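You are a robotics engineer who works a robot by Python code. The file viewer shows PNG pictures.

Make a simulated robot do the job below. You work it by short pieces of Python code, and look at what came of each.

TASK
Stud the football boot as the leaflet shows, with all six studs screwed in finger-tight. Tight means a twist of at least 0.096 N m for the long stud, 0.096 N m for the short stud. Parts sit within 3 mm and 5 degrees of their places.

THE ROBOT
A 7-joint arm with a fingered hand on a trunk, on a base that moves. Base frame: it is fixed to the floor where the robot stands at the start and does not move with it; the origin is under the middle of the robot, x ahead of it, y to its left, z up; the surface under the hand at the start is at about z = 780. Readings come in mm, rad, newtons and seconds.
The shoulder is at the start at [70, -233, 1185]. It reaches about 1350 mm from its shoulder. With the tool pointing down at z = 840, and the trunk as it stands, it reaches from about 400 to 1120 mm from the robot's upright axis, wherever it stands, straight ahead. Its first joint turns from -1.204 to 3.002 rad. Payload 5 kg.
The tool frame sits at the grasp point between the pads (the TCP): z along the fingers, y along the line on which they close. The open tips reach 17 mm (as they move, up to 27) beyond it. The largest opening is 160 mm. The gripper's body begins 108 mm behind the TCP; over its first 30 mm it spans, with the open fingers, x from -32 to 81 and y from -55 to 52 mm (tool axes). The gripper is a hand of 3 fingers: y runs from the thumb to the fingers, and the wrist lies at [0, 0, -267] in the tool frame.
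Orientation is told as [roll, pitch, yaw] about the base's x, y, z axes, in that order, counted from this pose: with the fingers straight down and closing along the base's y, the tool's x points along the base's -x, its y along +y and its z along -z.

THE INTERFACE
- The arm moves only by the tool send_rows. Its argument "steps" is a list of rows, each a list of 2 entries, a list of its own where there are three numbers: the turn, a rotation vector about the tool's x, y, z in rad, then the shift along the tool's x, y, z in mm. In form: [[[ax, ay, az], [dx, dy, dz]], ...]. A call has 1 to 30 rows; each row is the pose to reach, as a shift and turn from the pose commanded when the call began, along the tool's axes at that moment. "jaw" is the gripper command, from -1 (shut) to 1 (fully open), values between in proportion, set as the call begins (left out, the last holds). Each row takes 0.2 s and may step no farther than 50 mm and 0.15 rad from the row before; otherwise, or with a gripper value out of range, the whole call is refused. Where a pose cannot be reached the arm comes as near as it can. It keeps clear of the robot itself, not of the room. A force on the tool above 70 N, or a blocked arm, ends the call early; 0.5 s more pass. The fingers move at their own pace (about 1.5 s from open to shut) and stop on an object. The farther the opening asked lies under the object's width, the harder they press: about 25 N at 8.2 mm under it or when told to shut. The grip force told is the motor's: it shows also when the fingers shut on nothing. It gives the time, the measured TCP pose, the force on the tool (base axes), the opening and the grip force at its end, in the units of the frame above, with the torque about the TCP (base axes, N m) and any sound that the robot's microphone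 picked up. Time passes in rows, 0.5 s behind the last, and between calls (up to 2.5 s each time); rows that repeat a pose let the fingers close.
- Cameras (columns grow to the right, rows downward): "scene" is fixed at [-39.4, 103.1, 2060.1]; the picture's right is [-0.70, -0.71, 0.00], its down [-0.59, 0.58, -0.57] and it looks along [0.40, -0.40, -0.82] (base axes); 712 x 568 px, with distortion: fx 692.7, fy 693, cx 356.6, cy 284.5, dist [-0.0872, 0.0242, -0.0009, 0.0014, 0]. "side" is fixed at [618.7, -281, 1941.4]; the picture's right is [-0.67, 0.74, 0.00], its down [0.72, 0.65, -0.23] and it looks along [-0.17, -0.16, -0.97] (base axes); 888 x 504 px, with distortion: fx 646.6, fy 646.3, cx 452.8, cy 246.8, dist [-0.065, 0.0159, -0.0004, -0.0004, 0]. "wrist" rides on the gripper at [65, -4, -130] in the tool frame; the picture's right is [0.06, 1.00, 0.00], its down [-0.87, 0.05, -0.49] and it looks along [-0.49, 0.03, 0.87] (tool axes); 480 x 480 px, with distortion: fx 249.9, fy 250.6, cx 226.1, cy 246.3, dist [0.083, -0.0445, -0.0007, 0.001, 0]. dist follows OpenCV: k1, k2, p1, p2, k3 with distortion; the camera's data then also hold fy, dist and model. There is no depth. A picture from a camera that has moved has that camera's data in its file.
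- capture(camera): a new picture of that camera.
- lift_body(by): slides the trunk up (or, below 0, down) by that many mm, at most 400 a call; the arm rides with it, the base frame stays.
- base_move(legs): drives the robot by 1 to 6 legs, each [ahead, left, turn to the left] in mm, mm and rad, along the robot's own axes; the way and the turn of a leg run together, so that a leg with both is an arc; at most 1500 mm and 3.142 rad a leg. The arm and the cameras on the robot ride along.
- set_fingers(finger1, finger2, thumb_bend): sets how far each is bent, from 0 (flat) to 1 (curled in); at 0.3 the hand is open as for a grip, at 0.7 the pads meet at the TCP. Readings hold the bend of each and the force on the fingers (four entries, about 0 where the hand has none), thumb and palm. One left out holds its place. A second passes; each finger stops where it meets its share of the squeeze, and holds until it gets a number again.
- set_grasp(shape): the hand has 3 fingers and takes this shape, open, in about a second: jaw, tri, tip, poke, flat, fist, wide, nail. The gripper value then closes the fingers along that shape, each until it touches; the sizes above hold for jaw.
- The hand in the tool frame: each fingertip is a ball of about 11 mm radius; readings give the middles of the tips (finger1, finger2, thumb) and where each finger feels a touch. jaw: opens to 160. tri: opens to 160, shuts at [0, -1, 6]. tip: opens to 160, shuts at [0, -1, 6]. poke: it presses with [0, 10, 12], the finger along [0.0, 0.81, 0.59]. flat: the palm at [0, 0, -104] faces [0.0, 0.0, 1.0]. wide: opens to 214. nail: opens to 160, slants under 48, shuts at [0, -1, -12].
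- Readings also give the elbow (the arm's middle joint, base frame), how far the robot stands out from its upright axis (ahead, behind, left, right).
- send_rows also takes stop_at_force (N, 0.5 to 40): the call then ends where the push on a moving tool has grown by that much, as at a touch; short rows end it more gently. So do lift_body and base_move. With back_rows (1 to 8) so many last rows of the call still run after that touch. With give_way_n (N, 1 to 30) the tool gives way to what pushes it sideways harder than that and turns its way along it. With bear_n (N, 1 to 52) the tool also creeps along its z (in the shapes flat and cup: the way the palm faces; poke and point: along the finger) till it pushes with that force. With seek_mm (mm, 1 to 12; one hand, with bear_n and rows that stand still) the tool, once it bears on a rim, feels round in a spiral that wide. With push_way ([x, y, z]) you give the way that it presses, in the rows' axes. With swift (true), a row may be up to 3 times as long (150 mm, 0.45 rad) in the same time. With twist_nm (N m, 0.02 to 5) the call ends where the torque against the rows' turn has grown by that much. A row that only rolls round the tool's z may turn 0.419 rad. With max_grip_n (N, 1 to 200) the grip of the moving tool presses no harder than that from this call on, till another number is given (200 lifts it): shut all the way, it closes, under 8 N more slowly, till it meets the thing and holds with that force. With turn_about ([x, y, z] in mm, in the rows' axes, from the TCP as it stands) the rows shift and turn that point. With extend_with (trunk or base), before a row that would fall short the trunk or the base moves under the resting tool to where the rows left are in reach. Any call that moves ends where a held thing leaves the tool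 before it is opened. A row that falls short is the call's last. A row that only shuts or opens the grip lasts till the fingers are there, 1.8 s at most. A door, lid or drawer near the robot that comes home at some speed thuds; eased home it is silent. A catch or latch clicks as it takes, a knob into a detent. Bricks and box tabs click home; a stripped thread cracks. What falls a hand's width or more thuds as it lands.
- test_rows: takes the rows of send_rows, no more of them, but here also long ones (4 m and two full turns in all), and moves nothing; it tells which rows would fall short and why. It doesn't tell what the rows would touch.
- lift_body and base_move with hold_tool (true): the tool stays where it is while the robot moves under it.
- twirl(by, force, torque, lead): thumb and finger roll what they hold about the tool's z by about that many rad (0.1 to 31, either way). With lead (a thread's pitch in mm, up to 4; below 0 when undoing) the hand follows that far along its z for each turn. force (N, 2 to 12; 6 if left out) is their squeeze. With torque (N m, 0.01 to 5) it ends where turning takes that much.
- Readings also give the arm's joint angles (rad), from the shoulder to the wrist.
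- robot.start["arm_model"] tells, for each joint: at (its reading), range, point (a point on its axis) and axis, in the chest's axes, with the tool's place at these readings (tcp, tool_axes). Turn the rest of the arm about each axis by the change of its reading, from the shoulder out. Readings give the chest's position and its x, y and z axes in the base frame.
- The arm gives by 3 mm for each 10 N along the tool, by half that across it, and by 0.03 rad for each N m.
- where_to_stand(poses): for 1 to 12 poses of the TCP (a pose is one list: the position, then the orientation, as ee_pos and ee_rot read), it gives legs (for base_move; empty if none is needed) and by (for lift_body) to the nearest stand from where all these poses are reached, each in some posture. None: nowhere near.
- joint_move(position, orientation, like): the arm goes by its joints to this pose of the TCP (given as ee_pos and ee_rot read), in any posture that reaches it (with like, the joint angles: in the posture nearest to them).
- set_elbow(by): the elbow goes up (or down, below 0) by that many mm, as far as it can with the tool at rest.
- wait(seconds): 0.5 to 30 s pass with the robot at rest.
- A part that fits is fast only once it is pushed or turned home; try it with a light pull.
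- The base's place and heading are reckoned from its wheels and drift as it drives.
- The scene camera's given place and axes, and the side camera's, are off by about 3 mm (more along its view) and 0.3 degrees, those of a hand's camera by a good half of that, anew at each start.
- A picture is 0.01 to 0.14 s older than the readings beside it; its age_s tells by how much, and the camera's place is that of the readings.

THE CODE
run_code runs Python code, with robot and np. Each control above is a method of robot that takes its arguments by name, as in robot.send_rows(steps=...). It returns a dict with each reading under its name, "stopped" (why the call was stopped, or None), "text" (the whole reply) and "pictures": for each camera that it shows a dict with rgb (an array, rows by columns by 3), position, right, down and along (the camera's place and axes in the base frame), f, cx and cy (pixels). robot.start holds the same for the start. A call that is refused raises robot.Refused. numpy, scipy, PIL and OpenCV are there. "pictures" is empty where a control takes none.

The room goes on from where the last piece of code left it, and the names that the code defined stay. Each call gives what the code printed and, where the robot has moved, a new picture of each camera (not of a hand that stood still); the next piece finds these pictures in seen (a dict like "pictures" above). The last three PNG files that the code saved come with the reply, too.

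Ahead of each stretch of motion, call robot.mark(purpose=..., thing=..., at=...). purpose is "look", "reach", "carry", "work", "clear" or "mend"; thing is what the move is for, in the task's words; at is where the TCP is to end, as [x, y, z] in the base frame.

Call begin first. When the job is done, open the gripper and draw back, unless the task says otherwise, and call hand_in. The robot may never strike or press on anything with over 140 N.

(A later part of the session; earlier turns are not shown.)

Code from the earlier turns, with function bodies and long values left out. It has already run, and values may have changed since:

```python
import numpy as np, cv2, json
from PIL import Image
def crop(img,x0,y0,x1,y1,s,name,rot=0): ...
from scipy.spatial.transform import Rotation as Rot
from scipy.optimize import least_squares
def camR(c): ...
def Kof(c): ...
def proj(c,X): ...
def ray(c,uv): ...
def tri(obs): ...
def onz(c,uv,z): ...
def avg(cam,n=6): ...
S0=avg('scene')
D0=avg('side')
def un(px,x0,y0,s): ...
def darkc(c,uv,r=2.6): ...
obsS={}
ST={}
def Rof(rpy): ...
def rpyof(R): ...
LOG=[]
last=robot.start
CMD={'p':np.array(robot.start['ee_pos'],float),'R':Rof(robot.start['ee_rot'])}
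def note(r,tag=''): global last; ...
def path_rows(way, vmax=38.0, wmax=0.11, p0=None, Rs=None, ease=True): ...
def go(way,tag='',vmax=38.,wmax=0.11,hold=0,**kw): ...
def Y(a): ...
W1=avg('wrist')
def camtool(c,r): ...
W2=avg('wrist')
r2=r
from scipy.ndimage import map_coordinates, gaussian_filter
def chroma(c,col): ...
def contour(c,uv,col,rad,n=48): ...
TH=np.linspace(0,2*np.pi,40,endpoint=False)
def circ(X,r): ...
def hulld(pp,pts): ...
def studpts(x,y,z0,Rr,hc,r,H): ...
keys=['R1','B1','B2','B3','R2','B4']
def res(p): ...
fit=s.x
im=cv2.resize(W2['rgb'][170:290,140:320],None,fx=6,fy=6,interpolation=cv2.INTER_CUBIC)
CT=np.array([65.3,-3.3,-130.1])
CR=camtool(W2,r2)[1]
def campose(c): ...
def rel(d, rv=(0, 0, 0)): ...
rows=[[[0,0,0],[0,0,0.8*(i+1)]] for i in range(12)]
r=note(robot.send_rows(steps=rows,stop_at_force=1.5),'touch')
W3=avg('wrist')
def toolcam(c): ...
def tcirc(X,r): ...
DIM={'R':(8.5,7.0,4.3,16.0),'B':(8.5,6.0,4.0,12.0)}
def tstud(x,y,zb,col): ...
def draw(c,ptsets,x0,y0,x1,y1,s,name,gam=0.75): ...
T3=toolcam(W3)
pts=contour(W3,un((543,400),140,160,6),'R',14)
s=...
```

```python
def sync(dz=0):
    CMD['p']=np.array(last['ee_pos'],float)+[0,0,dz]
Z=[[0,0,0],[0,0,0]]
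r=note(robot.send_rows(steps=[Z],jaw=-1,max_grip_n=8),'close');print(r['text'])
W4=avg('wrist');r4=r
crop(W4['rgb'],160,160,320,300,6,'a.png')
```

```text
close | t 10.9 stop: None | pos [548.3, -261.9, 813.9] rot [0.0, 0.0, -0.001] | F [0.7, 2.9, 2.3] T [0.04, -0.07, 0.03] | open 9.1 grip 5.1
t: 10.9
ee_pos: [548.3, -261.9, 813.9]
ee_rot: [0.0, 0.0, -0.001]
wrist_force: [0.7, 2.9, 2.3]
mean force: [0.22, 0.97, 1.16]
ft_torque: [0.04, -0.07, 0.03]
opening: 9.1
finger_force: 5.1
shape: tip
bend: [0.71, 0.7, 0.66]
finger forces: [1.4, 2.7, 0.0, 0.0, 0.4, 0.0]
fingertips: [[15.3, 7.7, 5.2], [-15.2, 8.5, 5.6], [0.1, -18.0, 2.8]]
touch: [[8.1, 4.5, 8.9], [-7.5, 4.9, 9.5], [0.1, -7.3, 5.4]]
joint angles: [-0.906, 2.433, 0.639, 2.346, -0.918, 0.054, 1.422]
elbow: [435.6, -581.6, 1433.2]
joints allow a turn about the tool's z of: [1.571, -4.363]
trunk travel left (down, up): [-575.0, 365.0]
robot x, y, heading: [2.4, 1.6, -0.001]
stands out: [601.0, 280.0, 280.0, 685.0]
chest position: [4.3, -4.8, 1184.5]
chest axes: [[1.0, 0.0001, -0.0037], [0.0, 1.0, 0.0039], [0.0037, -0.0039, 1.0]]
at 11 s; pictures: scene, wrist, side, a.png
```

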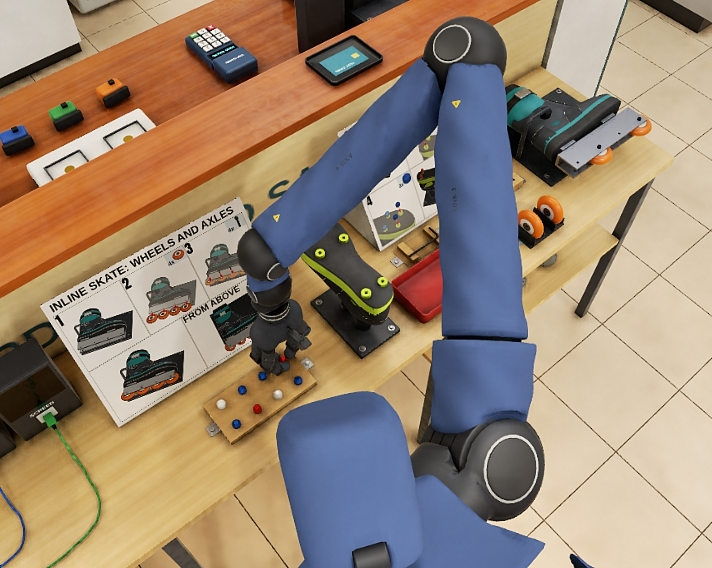

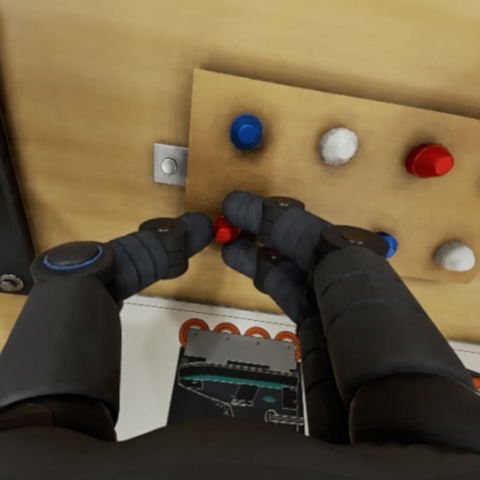

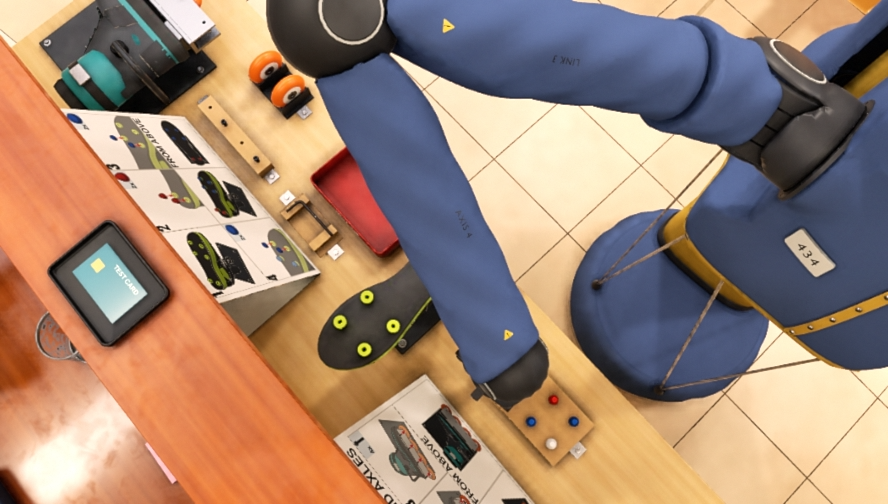

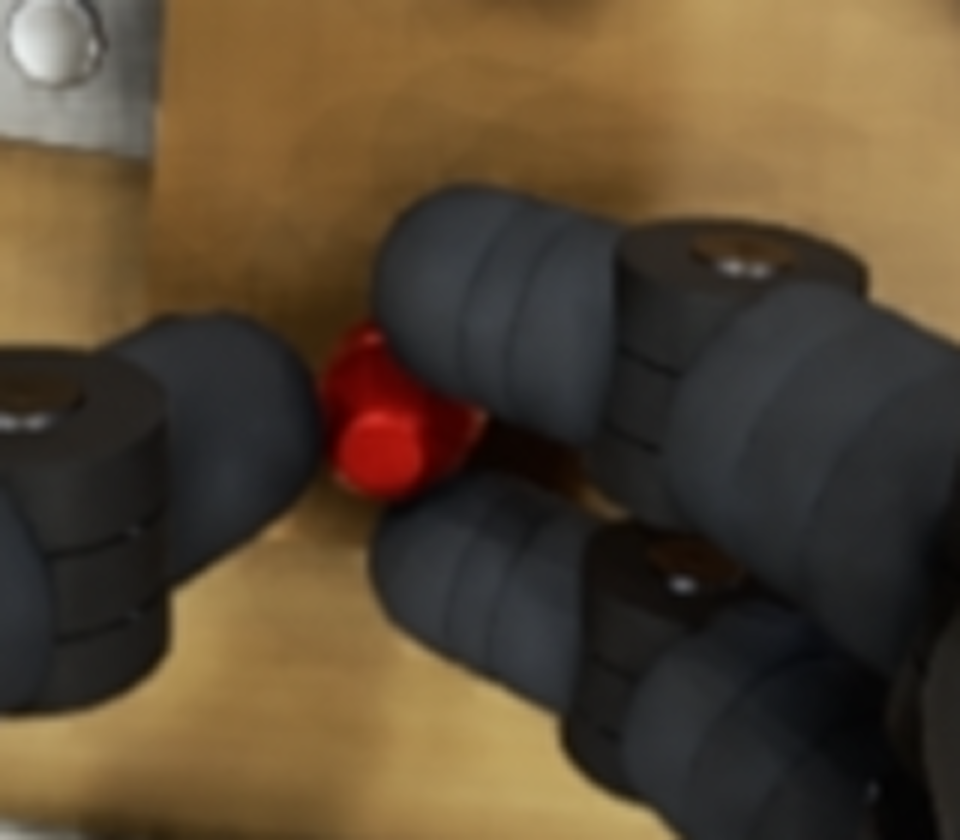

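```python
r=note(robot.wait(seconds=0.5),'wait');print(r['text'])
W5=avg('wrist');r5=r
crop(W5['rgb'],160,160,320,300,6,'a.png')
S5=avg('scene');crop(S5['rgb'],240,300,330,400,10,'b.png')
```

```text
wait | t 11.5 stop: None | pos [548.2, -262.1, 813.2] rot [0.002, 0.0, -0.001] | F [0.8, 2.2, 1.5] T [0.05, -0.01, -0.01] | open 6.8 grip 8.0
t: 11.5
ee_pos: [548.2, -262.1, 813.2]
ee_rot: [0.002, 0.0, -0.001]
wrist_force: [0.8, 2.2, 1.5]
mean force: [0.33, 3.24, 1.41]
ft_torque: [0.05, -0.01, -0.01]
opening: 6.8
finger_force: 8.0
shape: tip
bend: [0.71, 0.71, 0.66]
finger forces: [2.1, 3.8, 0.0, 0.1, 2.3, 0.0]
fingertips: [[14.6, 6.9, 5.2], [-15.2, 8.5, 5.6], [-0.3, -17.6, 2.8]]
touch: [[8.4, 4.2, 10.0], [-8.9, 5.1, 7.8], [1.3, -5.6, 6.0]]
joint angles: [-0.906, 2.433, 0.639, 2.346, -0.918, 0.054, 1.422]
elbow: [435.6, -581.6, 1433.2]
trunk travel left (down, up): [-575.0, 365.0]
robot x, y, heading: [2.4, 1.6, -0.001]
stands out: [601.0, 280.0, 280.0, 685.0]
chest position: [4.2, -4.8, 1184.5]
chest axes: [[1.0, 0.0, -0.0037], [0.0, 1.0, 0.0039], [0.0037, -0.0039, 1.0]]
at 11 s; pictures: scene, wrist, side, a.png, b.png
```

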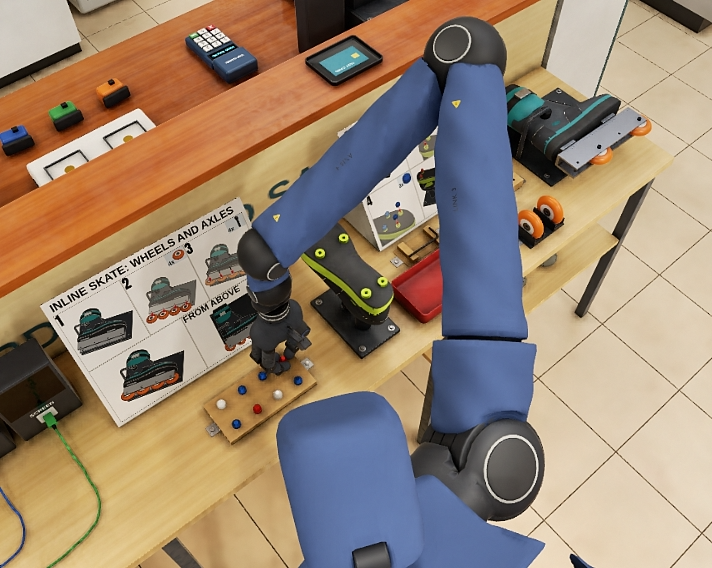

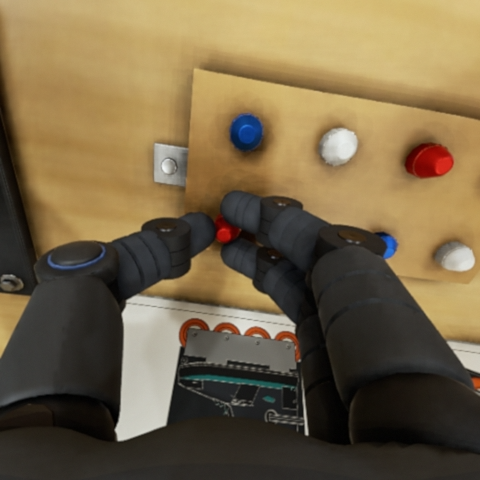

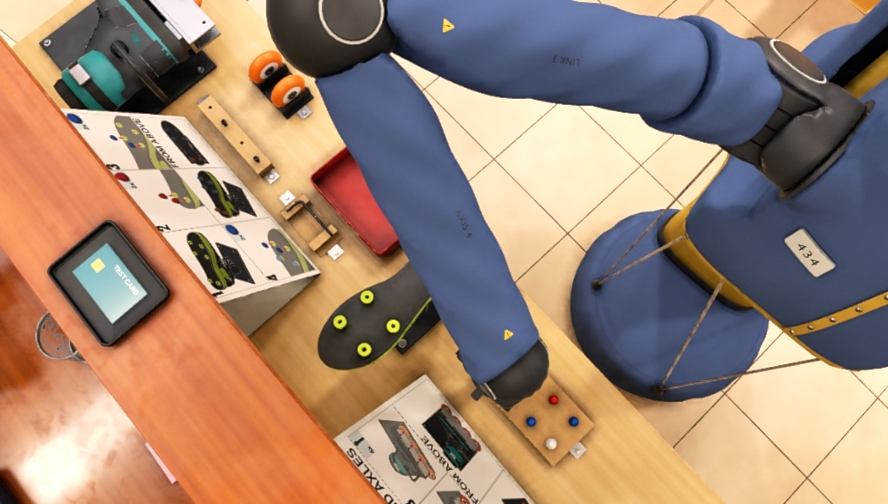

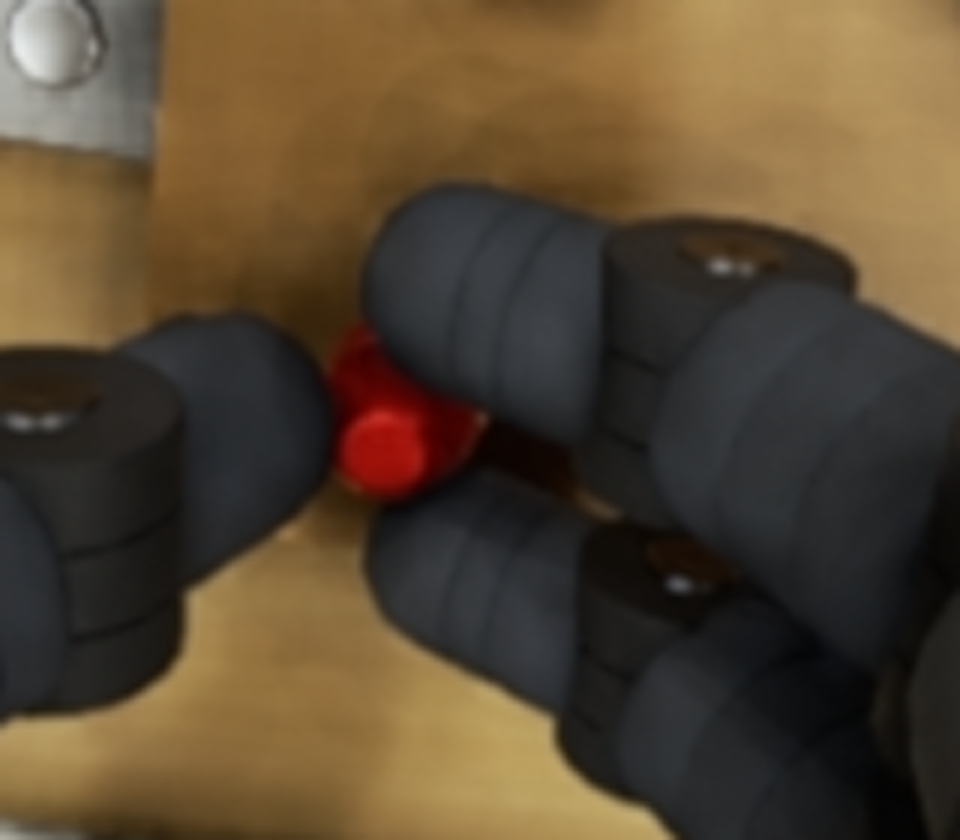

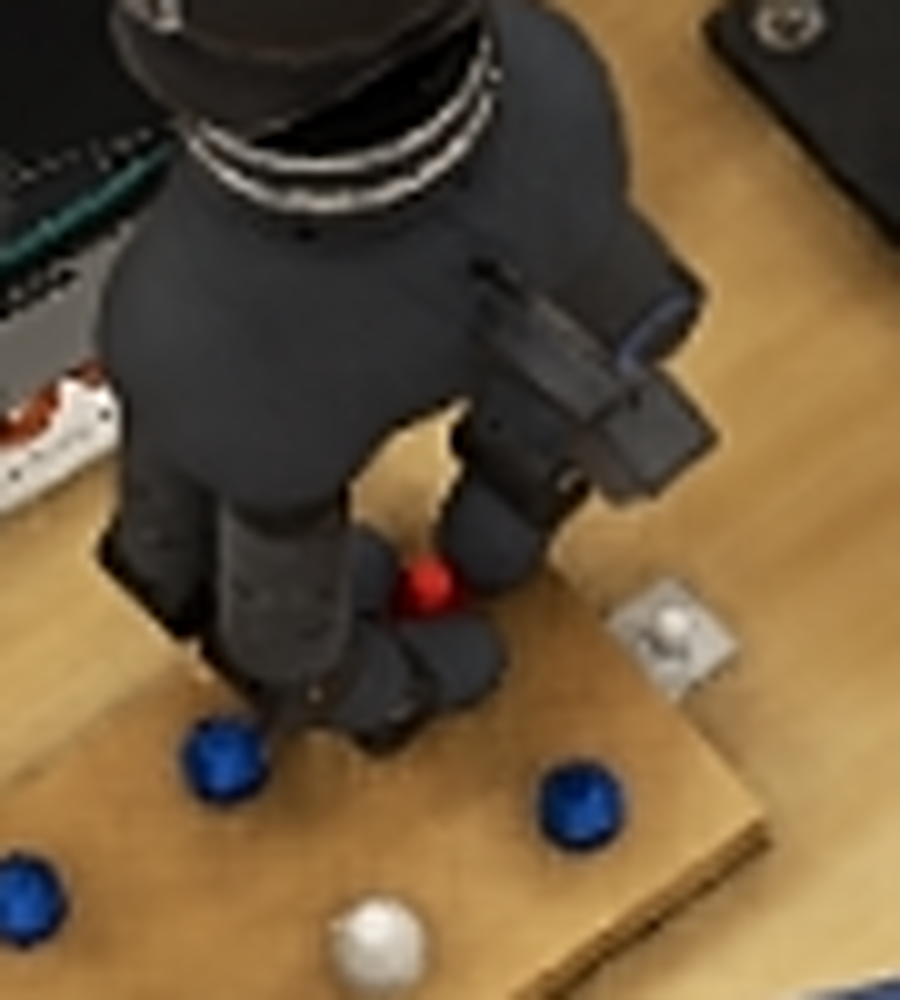

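```python
robot.mark(purpose="mend",thing="first long (red) stud: regrip lower with the nail pinch",at=[548,-261,845])
sync(-0.5)
r=note(robot.send_rows(steps=[Z,Z,[[0,0,0],[0,0,-4]],[[0,0,0],[0,0,-14]],[[0,0,0],[0,0,-26]],[[0,0,0],[0,0,-32]]],jaw=-0.7),'release')
CMD['p']=CMD['p']+[0,0,32]
r=note(robot.set_grasp(shape='nail'),'nail')
r=go([rel([0,1,-12])],'narrow',vmax=2.2,jaw=-0.66);print(r['text'])
W6=avg('wrist');r6=r
crop(W6['rgb'],140,160,340,320,5,'a.png')
S6=avg('scene');crop(S6['rgb'],230,290,330,400,9,'b.png')
```

```text
release | t 13.7 stop: None | pos [547.0, -262.8, 846.6] rot [-0.001, -0.002, -0.001] | F [0.1, 0.0, -0.4] T [-0.02, -0.01, -0.03] | open 26.1 grip 0.0
nail | t 14.6 stop: None | pos [547.6, -263.8, 846.6] rot [-0.001, 0.0, -0.001] | F [0.1, 0.3, 0.6] T [0.0, -0.03, 0.0] | open 159.1 grip 0.0
narrow | t 18.6 stop: None | pos [547.1, -261.7, 834.4] rot [-0.001, 0.0, -0.001] | F [-0.3, -0.5, 0.2] T [-0.01, -0.04, 0.0] | open 28.7 grip 0.1
t: 18.6
ee_pos: [547.1, -261.7, 834.4]
ee_rot: [-0.001, 0.0, -0.001]
wrist_force: [-0.3, -0.5, 0.2]
ft_torque: [-0.01, -0.04, 0.0]
opening: 28.7
finger_force: 0.1
shape: nail
bend: [0.69, 0.68, 0.54]
finger forces: [0.1, 0.0, 0.0, 0.0, 0.0, 0.0]
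fingertips: [[14.4, 23.8, -11.6], [-15.2, 24.8, -12.2], [0.1, -26.6, -12.7]]
joint angles: [-0.864, 2.433, 0.642, 2.354, -0.929, 0.094, 1.429]
elbow: [424.9, -580.7, 1450.1]
joints allow a turn about the tool's z of: [1.571, -4.363]
trunk travel left (down, up): [-575.0, 365.0]
robot x, y, heading: [2.4, 1.6, -0.001]
stands out: [599.0, 280.0, 280.0, 686.0]
chest position: [4.3, -5.2, 1184.5]
chest axes: [[1.0, 0.0, -0.0037], [0.0, 1.0, 0.0042], [0.0037, -0.0042, 1.0]]
at 19 s; pictures: scene, wrist, side, a.png, b.png
```

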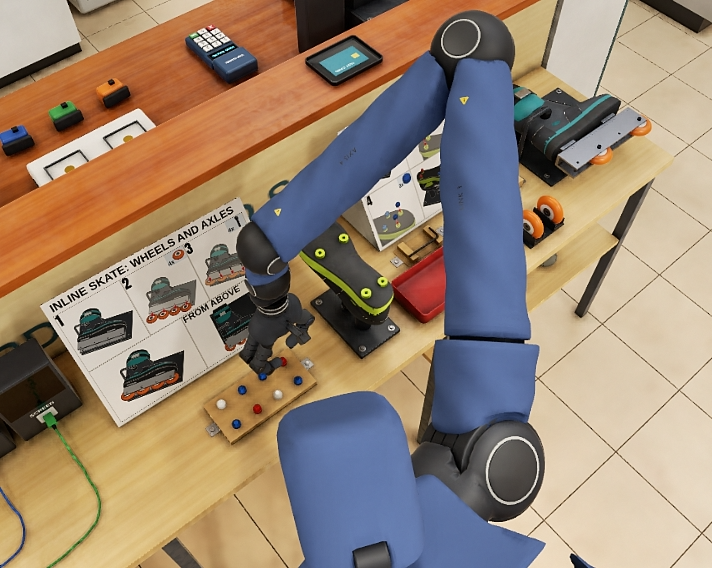

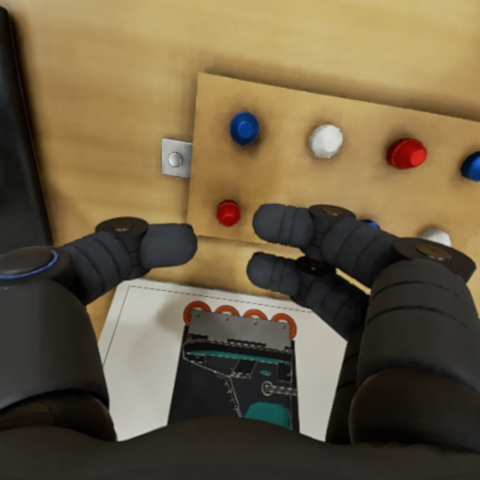

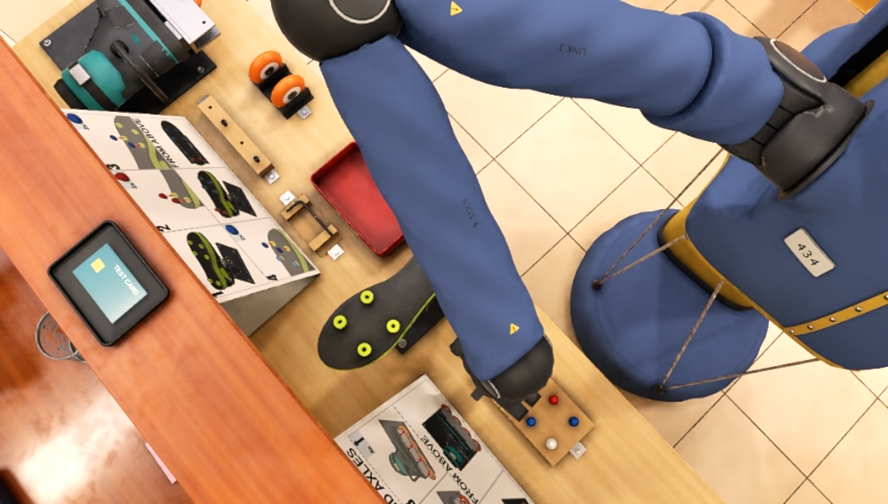

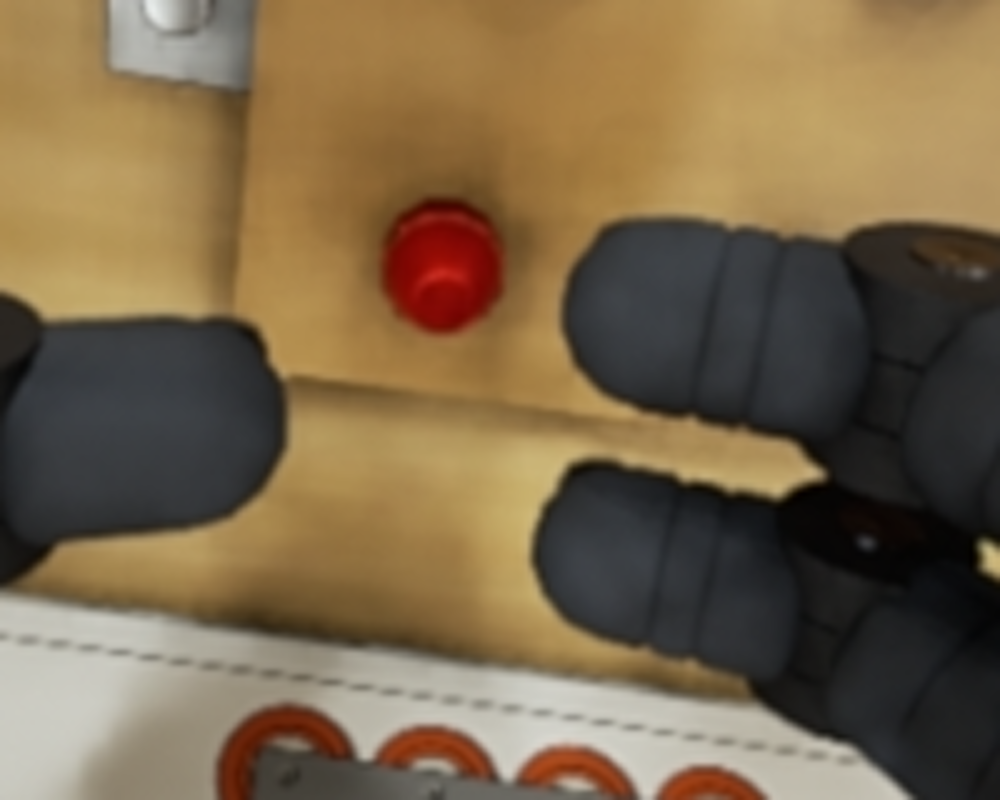

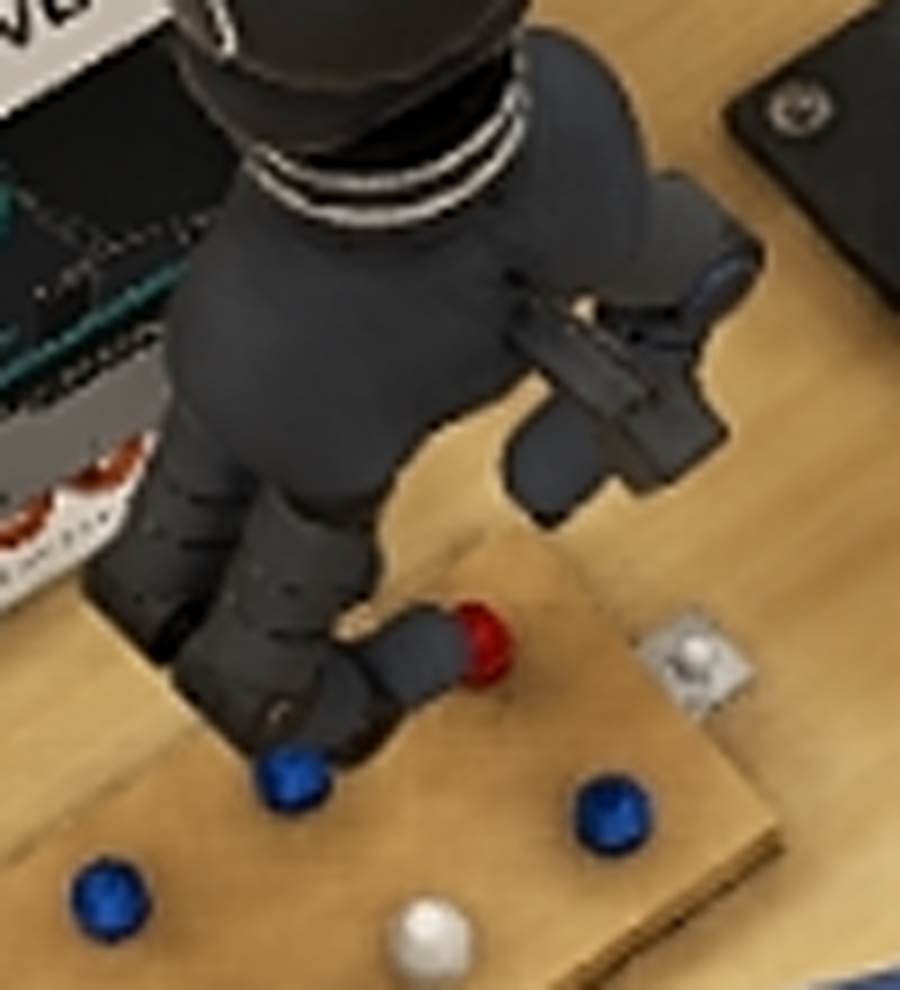

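```python
def onx(c,uv,x):
    o,d=ray(c,uv); return o+d*(x-o[0])/d[0]
T6=toolcam(W6)
crop(W6['rgb'],250,180,480,340,5,'a.png');crop(W6['rgb'],0,180,230,340,5,'b.png')
for x in (25,26,27): print('nail f1 knuckle',onx(T6,(331,212),x),'f2',onx(T6,(313,265),x-30),'pip',onx(T6,(430,247),x))
for x in (11,12,13): print('nail thumb knuckle',onx(T6,(120,224),x),onx(T6,(28,260),x))
for x in (25,26,27): print('tip f1 knuckle',onx(T6,un((1020,265),140,160,6),x),'f2',onx(T6,un((935,570),140,160,6),x-30))
for x in (11,12,13): print('tip thumb knuckle',onx(T6,un((92,390),140,160,6),x))
```

```text
nail f1 knuckle [ 25.     47.33  -21.194] f2 [ -5.     46.647 -19.923] pip [ 25.     71.029 -50.904]
nail f1 knuckle [ 26.     46.074 -23.896] f2 [ -4.     45.936 -21.49 ] pip [ 26.     69.184 -52.869]
nail f1 knuckle [ 27.     44.817 -26.599] f2 [ -3.     45.226 -23.057] pip [ 27.     67.34  -54.835]
nail thumb knuckle [ 11.    -51.611 -17.628] [ 11.    -71.225 -51.904]
nail thumb knuckle [ 12.    -50.721 -19.699] [ 12.    -69.974 -53.344]
nail thumb knuckle [ 13.    -49.831 -21.77 ] [ 13.    -68.724 -54.784]
tip f1 knuckle [ 25.     40.421 -11.296] f2 [ -5.     39.836 -10.225]
tip f1 knuckle [ 26.     39.336 -14.244] f2 [ -4.     39.222 -11.93 ]
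tip f1 knuckle [ 27.     38.251 -17.192] f2 [ -3.     38.609 -13.636]
tip thumb knuckle [ 11.    -35.399 -15.831]
tip thumb knuckle [ 12.    -34.808 -17.936]
tip thumb knuckle [ 13.    -34.216 -20.04 ]
at 19 s; pictures: a.png, b.png
```

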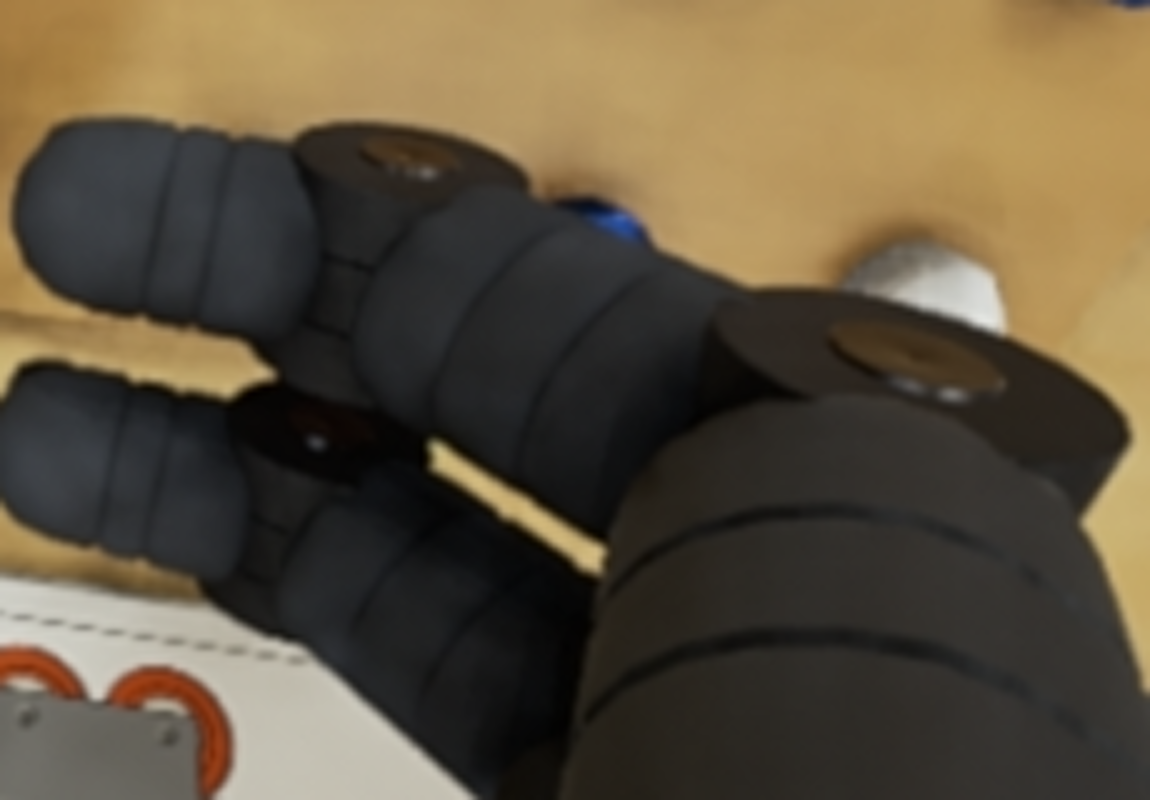

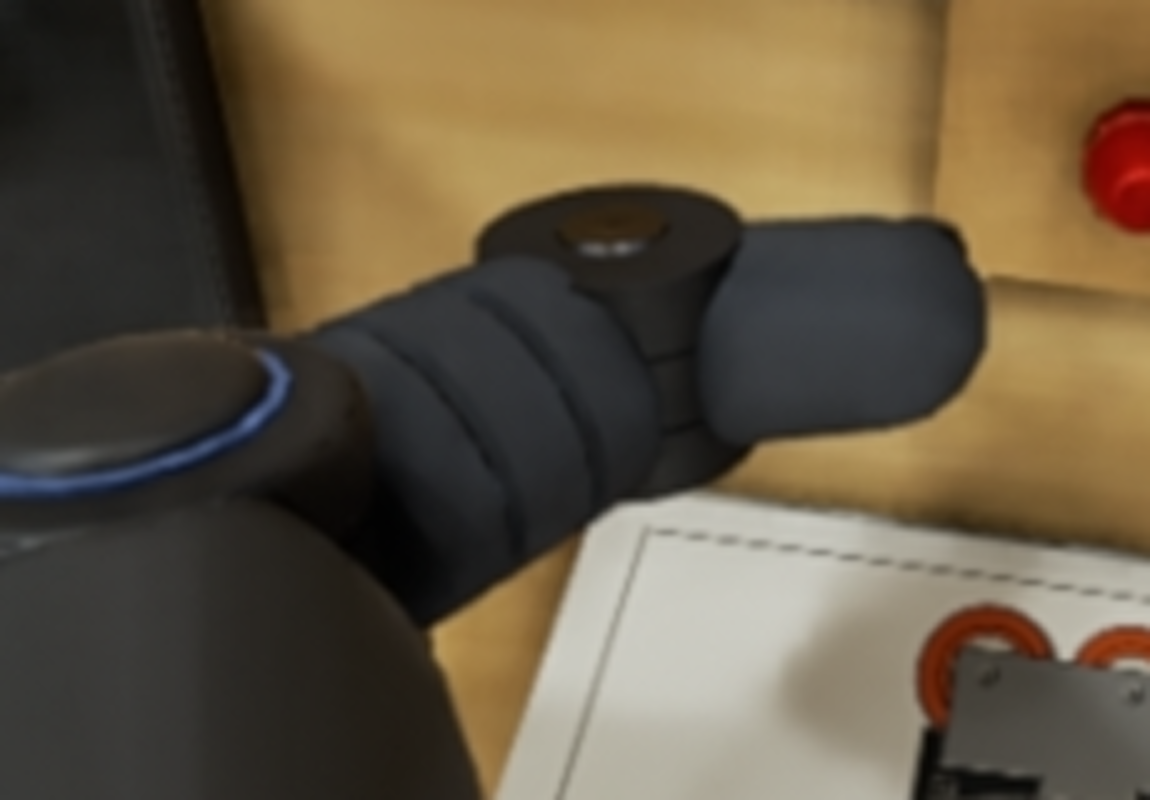

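```python
print('leaflet',tri([(S0,(292,320)),(D0,(427,374))]),tri([(S0,(241,197)),(D0,(335,438))]),onz(S0,(119,427),784))
ZB=794.3
POS={k:fit[8+2*i:10+2*i].copy() for i,k in enumerate(keys)}
POS['W1']=ST['W1'][:2]+[2.2,-.3];POS['W2']=ST['W2'][:2]+[1.6,0.2]
HT={'R':16,'B':12,'W':14}
def hand_pts(op,shape='nail'):
    h=op/2+11; out=[]
    if shape=='nail': ch=[(0,0),(23.4,-7),(47,-37),(40,-90)]
    else: ch=[(0,0),(18,-16.3),(34,-52),(34,-100)]
    for x,sg,rad in((15,1,10.5),(-15,1,10.5),(0,-1,12)):
        for a,b in zip(ch[:-1],ch[1:]):
            for s in np.linspace(0,1,10): out.append([x,sg*(h+a[0]+(b[0]-a[0])*s)-0.7,a[1]+(b[1]-a[1])*s,rad])
    return np.array(out)
def stud_cloud(xy,col):
    H=HT[col]; o=[]
    for h in np.linspace(0,H,7): o.append(circ([xy[0],xy[1],h],8.5 if h<=7 else 8.5-(h-7)/(H-7)*4.3))
    return np.concatenate(o)
def clear(xy,yaw,others,op=26,hc=10.5,off=3.,shape='nail'):
    R=Y(yaw);hp=hand_pts(op,shape);Pp=(hp[:,:3]-[0,off,0])@R.T+[xy[0],xy[1],hc]
    if not others: return 99
    C=np.concatenate([stud_cloud(*o) for o in others])
    return (np.linalg.norm(Pp[:,None]-C[None],axis=2)-hp[:,3:4]).min()
rem=dict(POS)
yaws=np.arange(-130,121,10)
print('   ',' '.join('%4d'%y for y in yaws))
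for k in ['R1','R2','B1','B2','B4','B3']:
    xy=rem.pop(k);print(k,' ',' '.join('%4.0f'%clear(xy,np.radians(y),[(v,n[0]) for n,v in rem.items()]) for y in yaws))
SK={k:tri(obsS[k])[0] for k in obsS}
done=[]
for k,col in [('HR','R'),('HL','R'),('MR','B'),('ML','B'),('TR','B'),('TL','B')]:
    print(k,' ',' '.join('%4.0f'%clear(SK[k],np.radians(y),done,op=14,hc=7) for y in yaws));done.append((SK[k],col))
```

```text
leaflet (array([ 615.676, -344.884,  785.959]), [np.float64(0.18121026753288427), np.float64(0.1812102675329294)]) (array([ 760.322, -365.127, 1050.172]), [np.float64(1.3242829470710933), np.float64(1.3242829470712338)]) [671.069  66.644 784.   ]
    -130 -120 -110 -100  -90  -80  -70  -60  -50  -40  -30  -20  -10    0   10   20   30   40   50   60   70   80   90  100  110  120
R1      6    5   -1   -7   -6   -1    5    8    4   -0   -5   -5   -1   -0   -5   -5   -1    4    2   -3   -3    1    1   -4   -3    2
R2      1   -3   -4    1    0   -4   -3    1    4   -0   -5   -5   -9   -9   -5   -5   -0    4    7    5   -2   -7   -7   -1    5    6
B1     21   26   28   23   17   12   11    8    4   -1   -6   -7   -1   -2   -7   -6   -1    4    8   12   16   20   24   19   11    7
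B2     11    4   -2   -9   -8   -2    5    8    4   -0   -5   -5   -1   -1   -5   -5   -0    4    1   -5   -5   -0   -1   -6   -5    1
B4      1   -5   -5   -0   -1   -6   -5    1    6   11   15   18   22   26   21   14    8    5    7    4   -2   -9   -8   -2    5   12
B3     21   26   28   24   20   16   11    6    4   -1   -6   -7   -1   -2   -7   -6   -1    4    8   12   16   20   16   12   10   11
HR     99   99   99   99   99   99   99   99   99   99   99   99   99   99   99   99   99   99   99   99   99   99   99   99   99   99
HL      0    3    6    9   13   16   17   13    9    4   -2   -8  -12  -11   -8   -2    4    9   13   17   16   12    9    6    3    0
MR     64   60   55   52   54   59   67   76   85   94  102  101   98   94   87   79   73   68   63   60   59   61   59   59   62   68
ML     16   21   25   27   30   34   35   30   23   16    9    3   -1   -2    2    8   15   23   29   34   34   31   27   25   21   17
TR     13    6   -1   -5   -6   -2    5   12   19   25   29   29   26   22   20   17   12    7    2   -1   -1    3    4   -0   -1    1
TL     10    3   -3   -6   -4    1    8   15   13   14    7    0   -4   -5   -1    6   10    5    0   -1    0    5    2   -1   -1    3
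at 19 s; pictures: none, as the robot has not moved
```

```python
def contour2(c,uv,col,rad,n=48):
    f=c['fl']; 
    g=(f[...,0]-1.6*f[...,1])/(f.sum(2)+30) if col=='R' else (f[...,2]-f[...,0])/(f.sum(2)+30)
    return g
pts=contour(W6,un((442,265),140,160,5),'R',12.5)
zb=r6['ee_pos'][2]-ZB
s=least_squares(lambda p:hulld(proj(T6,tstud(p[0],p[1],zb,'R')),pts),[0,3],loss='soft_l1',f_scale=.3);print(zb,s.x,np.std(s.fun))
print(np.array(r6['ee_pos'])+Rof(r6['ee_rot'])@[s.x[0]+.8,s.x[1]-.3,zb], campose(W6)[0], CMD['p'])
def tcp_for(xy,yaw,z,off=(0,2.)):
    p=np.array([xy[0],xy[1],z])-Y(yaw)@[off[0],off[1],0]; return p
robot.mark(purpose="reach",thing="first long (red) stud",at=[547,-260,794])
CMD['p']=(CMD['p']+np.array(r6['ee_pos'])+campose(W6)[0])/3
print(CMD['p'])
yw=np.radians(-60);xy=(548.5,-259.5)
r=go([(tcp_for(xy,yw,812),Y(yw)),(tcp_for(xy,yw,797.5),Y(yw))],'down',vmax=7,wmax=0.2);print(r['text'])
W7=avg('wrist');r7=r;print(campose(W7)[0],rpyof(campose(W7)[1]),CMD['p'])
crop(W7['rgb'],140,160,340,320,5,'a.png')
```

```text
40.10000000000002 [-1.121  2.174] 0.2935169881456254
[ 547.423 -259.866  794.298] [ 547.651 -260.93   833.775] [ 548.2 -261.1  832.7]
[ 547.65  -261.243  833.625]
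Traceback (most recent call last):
  File "code19", line 16, in <module>
    r=go([(tcp_for(xy,yw,812),Y(yw)),(tcp_for(xy,yw,797.5),Y(yw))],'down',vmax=7,wmax=0.2);print(r['text'])
  File "code5", line 36, in go
    r=robot.send_rows(steps=rows,**kw)
Refused: row 3 steps farther than a row can; nothing moved
at 19 s; pictures: scene, wrist, side
```

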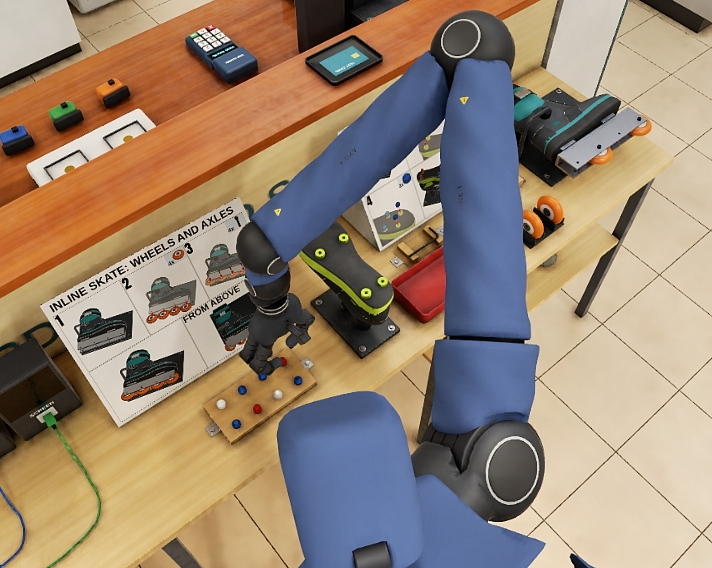

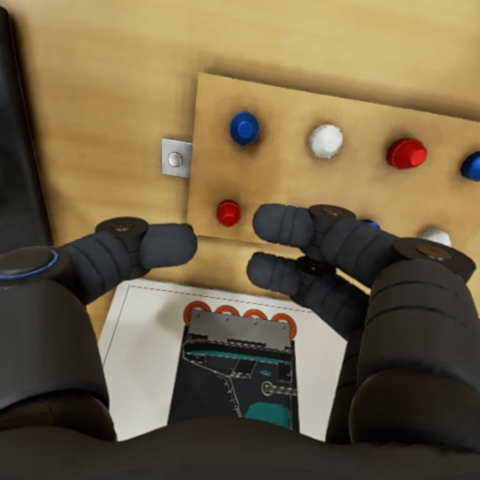

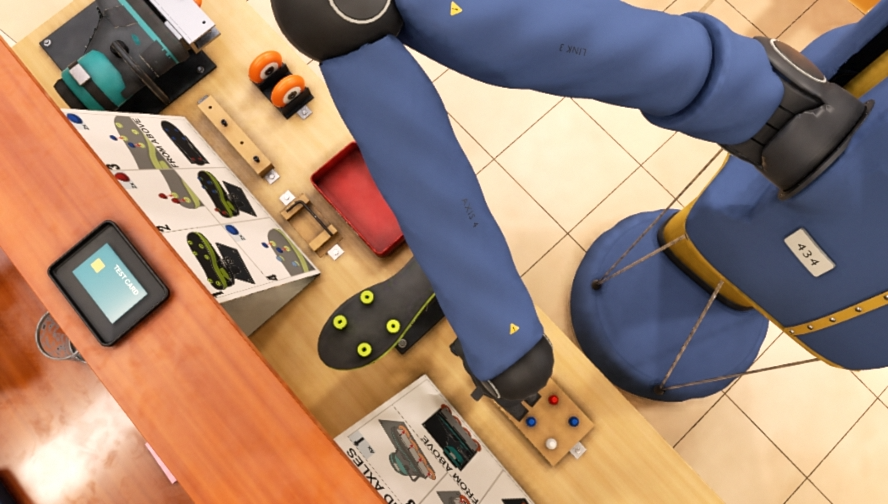

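```python
xy=(548.2,-259.6)
r=go([(tcp_for(xy,yw,812),Y(yw)),(tcp_for(xy,yw,797.5),Y(yw))],'down',vmax=7,wmax=0.135);print(r['text'])
W7=avg('wrist');r7=r;print(campose(W7)[0],rpyof(campose(W7)[1]),CMD['p'])
crop(W7['rgb'],140,160,340,320,5,'a.png')
```

```text
down | t 21.4 stop: None | pos [546.8, -262.0, 796.4] rot [0.004, 0.001, -1.045] | F [0.3, 0.3, -0.2] T [0.01, 0.02, 0.03] | open 28.7 grip 0.1
t: 21.4
ee_pos: [546.8, -262.0, 796.4]
ee_rot: [0.004, 0.001, -1.045]
wrist_force: [0.3, 0.3, -0.2]
ft_torque: [0.01, 0.02, 0.03]
opening: 28.7
finger_force: 0.1
shape: nail
bend: [0.69, 0.68, 0.54]
finger forces: [0.1, 0.0, 0.0, 0.0, 0.0, 0.0]
fingertips: [[14.4, 23.8, -11.6], [-15.2, 24.8, -12.2], [0.1, -26.6, -12.7]]
joint angles: [-0.955, 2.419, 0.663, 2.342, -0.934, 0.019, 2.463]
elbow: [443.3, -585.9, 1412.8]
joints allow a turn about the tool's z of: [0.524, -5.411]
trunk travel left (down, up): [-575.0, 365.0]
robot x, y, heading: [2.4, 1.6, -0.001]
stands out: [635.0, 280.0, 280.0, 691.0]
chest position: [4.3, -5.2, 1184.1]
chest axes: [[1.0, 0.0, -0.0038], [0.0, 1.0, 0.0042], [0.0038, -0.0042, 1.0]]
[ 544.985 -260.758  797.031] [ 0.004  0.001 -1.048] [ 546.468 -260.6    797.5  ]
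at 21 s; pictures: scene, wrist, side, a.png
```

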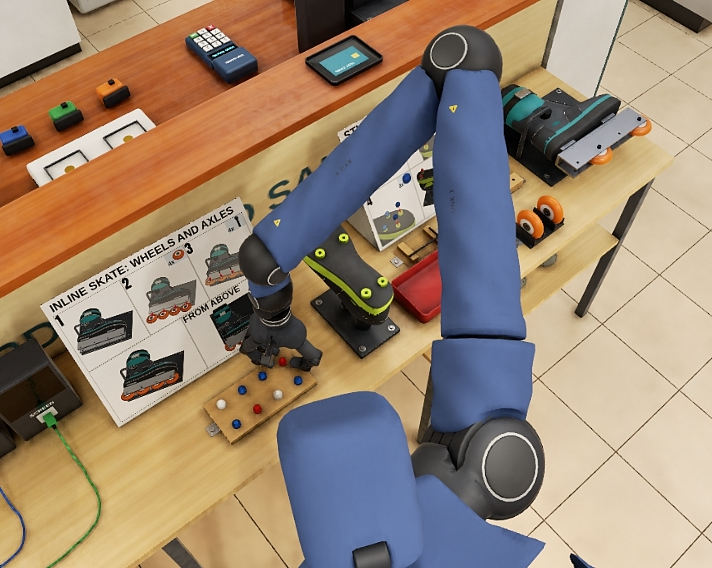

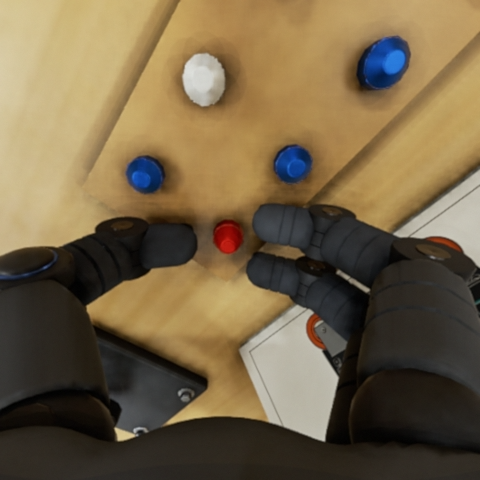

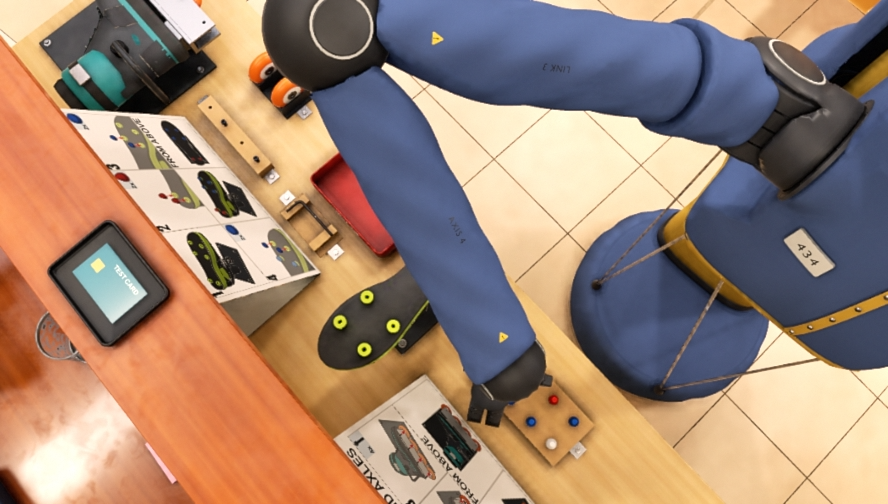

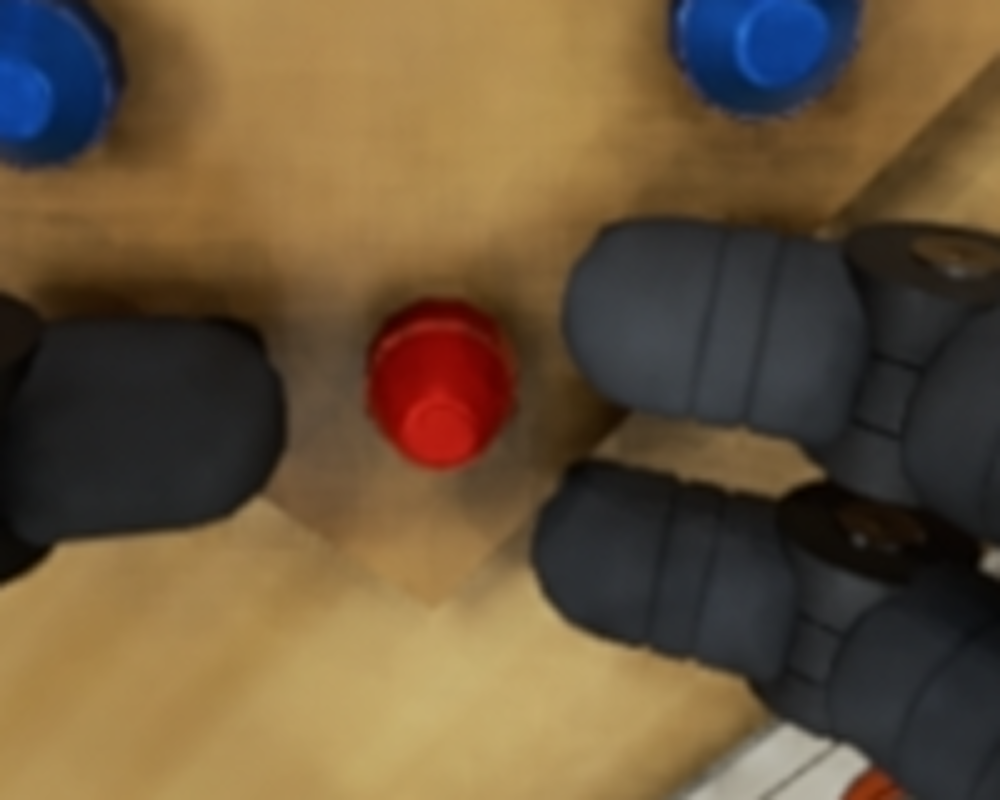

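```python
def edge(c,uv,col,rad,n=60):
    f=c['fl']
    g={'R':lambda:(f[...,0]-1.0*f[...,1])/(f.sum(2)+20),'B':lambda:(f[...,2]-f[...,0])/(f.sum(2)+20),'Y':lambda:(f[...,1]-f[...,2])/255.}[col]()
    pts=[]
    for a in np.linspace(0,2*np.pi,n,endpoint=False):
        rr=np.arange(rad*0.6,rad*1.6,0.1); xs=uv[0]+rr*np.cos(a); ys=uv[1]+rr*np.sin(a)
        v=map_coordinates(g,[ys,xs],order=3,mode='nearest'); dv=-np.gradient(v)
        dv=np.convolve(dv,np.ones(9)/9,'same'); i=np.argmax(dv[5:-5])+5
        pts.append((xs[i],ys[i]))
    return np.array(pts)
def blob(c,uv,col,win=22):
    f=c['fl'];x0,y0=int(uv[0]-win),int(uv[1]-win);g=f[y0:y0+2*win,x0:x0+2*win]
    m={'R':lambda:(g[...,0]>2.2*g[...,1]+10),'B':lambda:(g[...,2]>1.6*g[...,0]+12),'Y':lambda:(g[...,1]>g[...,2]+60)&(g[...,1]>g[...,0])}[col]()
    yy,xx=np.nonzero(m); return np.array([xx.mean()+x0,yy.mean()+y0]),np.sqrt(m.sum()/np.pi)
def stud_in_tool(c,zb,col,guess=(0,2),name='a.png'):
    T=toolcam(c);uv=proj(T,[guess[0],guess[1],zb-6])[0];uv,rad=blob(c,uv,col)
    pts=edge(c,uv,col,rad)
    s=least_squares(lambda p:hulld(proj(T,tstud(p[0],p[1],zb,col)),pts)-p[2],[guess[0],guess[1],0],loss='soft_l1',f_scale=.3)
    u=uv.astype(int);draw(c,[(proj(T,tstud(s.x[0],s.x[1],zb,col)),(0,255,0)),(pts,(255,255,255))],u[0]-50,u[1]-40,u[0]+50,u[1]+45,9,name)
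    return s.x,np.std(s.fun)
print(stud_in_tool(W7,2.6,'R'))
```

```text
(array([-0.327,  1.526, -0.417]), np.float64(0.8970351176063522))
at 21 s; pictures: a.png
```

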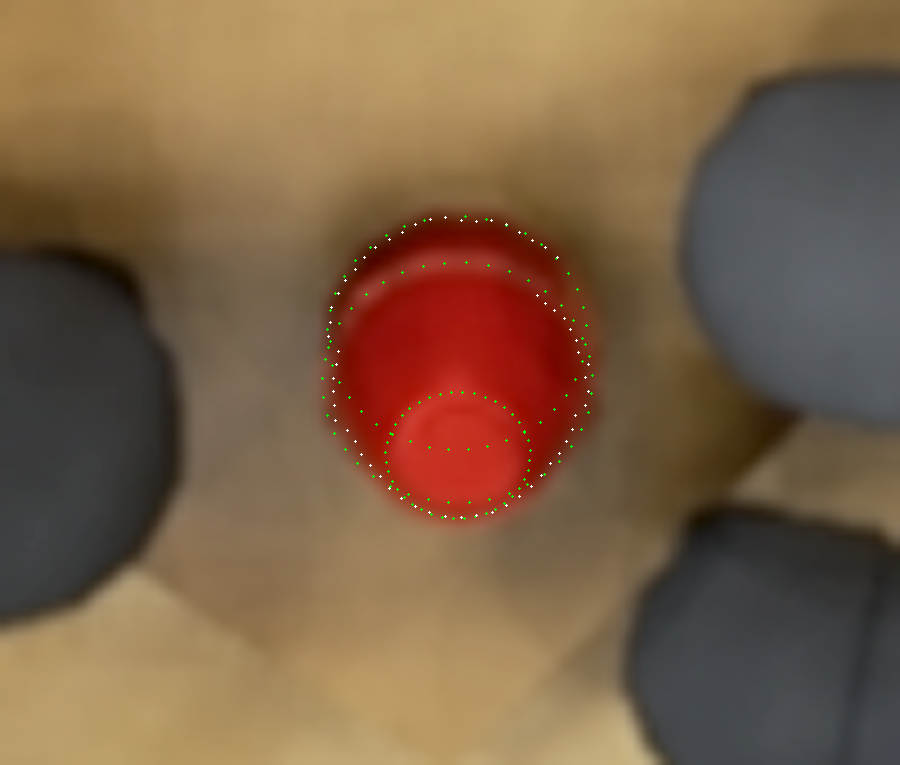

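```python
rows=[[[0,0,0],[0,-0.4,0.6*(i+1)]] for i in range(12)]
r=note(robot.send_rows(steps=rows,stop_at_force=1.5),'touch');print(r['text'])
W8=avg('wrist');r8=r;print(campose(W8)[0],rpyof(campose(W8)[1]))
print(stud_in_tool(W8,0,'R'))
```

```text
touch | t 23.6 stop: stopped in row 8: the force on the tool changed by as much as was asked; the commanded pose now lies on the row's line, as far along as the tool got | pos [546.7, -260.8, 793.3] rot [0.004, 0.001, -1.045] | F [0.1, -0.3, 1.5] T [-0.01, -0.02, -0.02] | open 28.7 grip 0.1
t: 23.6
ee_pos: [546.7, -260.8, 793.3]
ee_rot: [0.004, 0.001, -1.045]
wrist_force: [0.1, -0.3, 1.5]
ft_torque: [-0.01, -0.02, -0.02]
opening: 28.7
finger_force: 0.1
shape: nail
bend: [0.69, 0.68, 0.54]
finger forces: [0.0, 0.4, 0.0, 0.0, 0.2, 0.0]
fingertips: [[14.4, 23.8, -11.6], [-15.2, 24.8, -12.2], [0.1, -26.6, -12.7]]
touch: [-, [-15.5, 18.5, -0.4], -]
joint angles: [-0.962, 2.421, 0.661, 2.34, -0.93, 0.012, 2.463]
elbow: [446.1, -588.1, 1408.0]
joints allow a turn about the tool's z of: [0.524, -5.411]
trunk travel left (down, up): [-575.0, 365.0]
robot x, y, heading: [2.4, 1.6, -0.001]
stands out: [635.0, 280.0, 280.0, 690.0]
chest position: [4.4, -5.1, 1184.2]
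chest axes: [[1.0, 0.0, -0.0038], [0.0, 1.0, 0.0042], [0.0038, -0.0042, 1.0]]
stopped in row 8: the force on the tool changed by as much as was asked; the commanded pose now lies on the row's line, as far along as the tool got
[ 545.485 -261.103  792.905] [ 0.004  0.    -1.047]
(array([-1.306,  1.552, -0.303]), np.float64(1.0953067806597199))
at 24 s; pictures: scene, wrist, side, a.png
```

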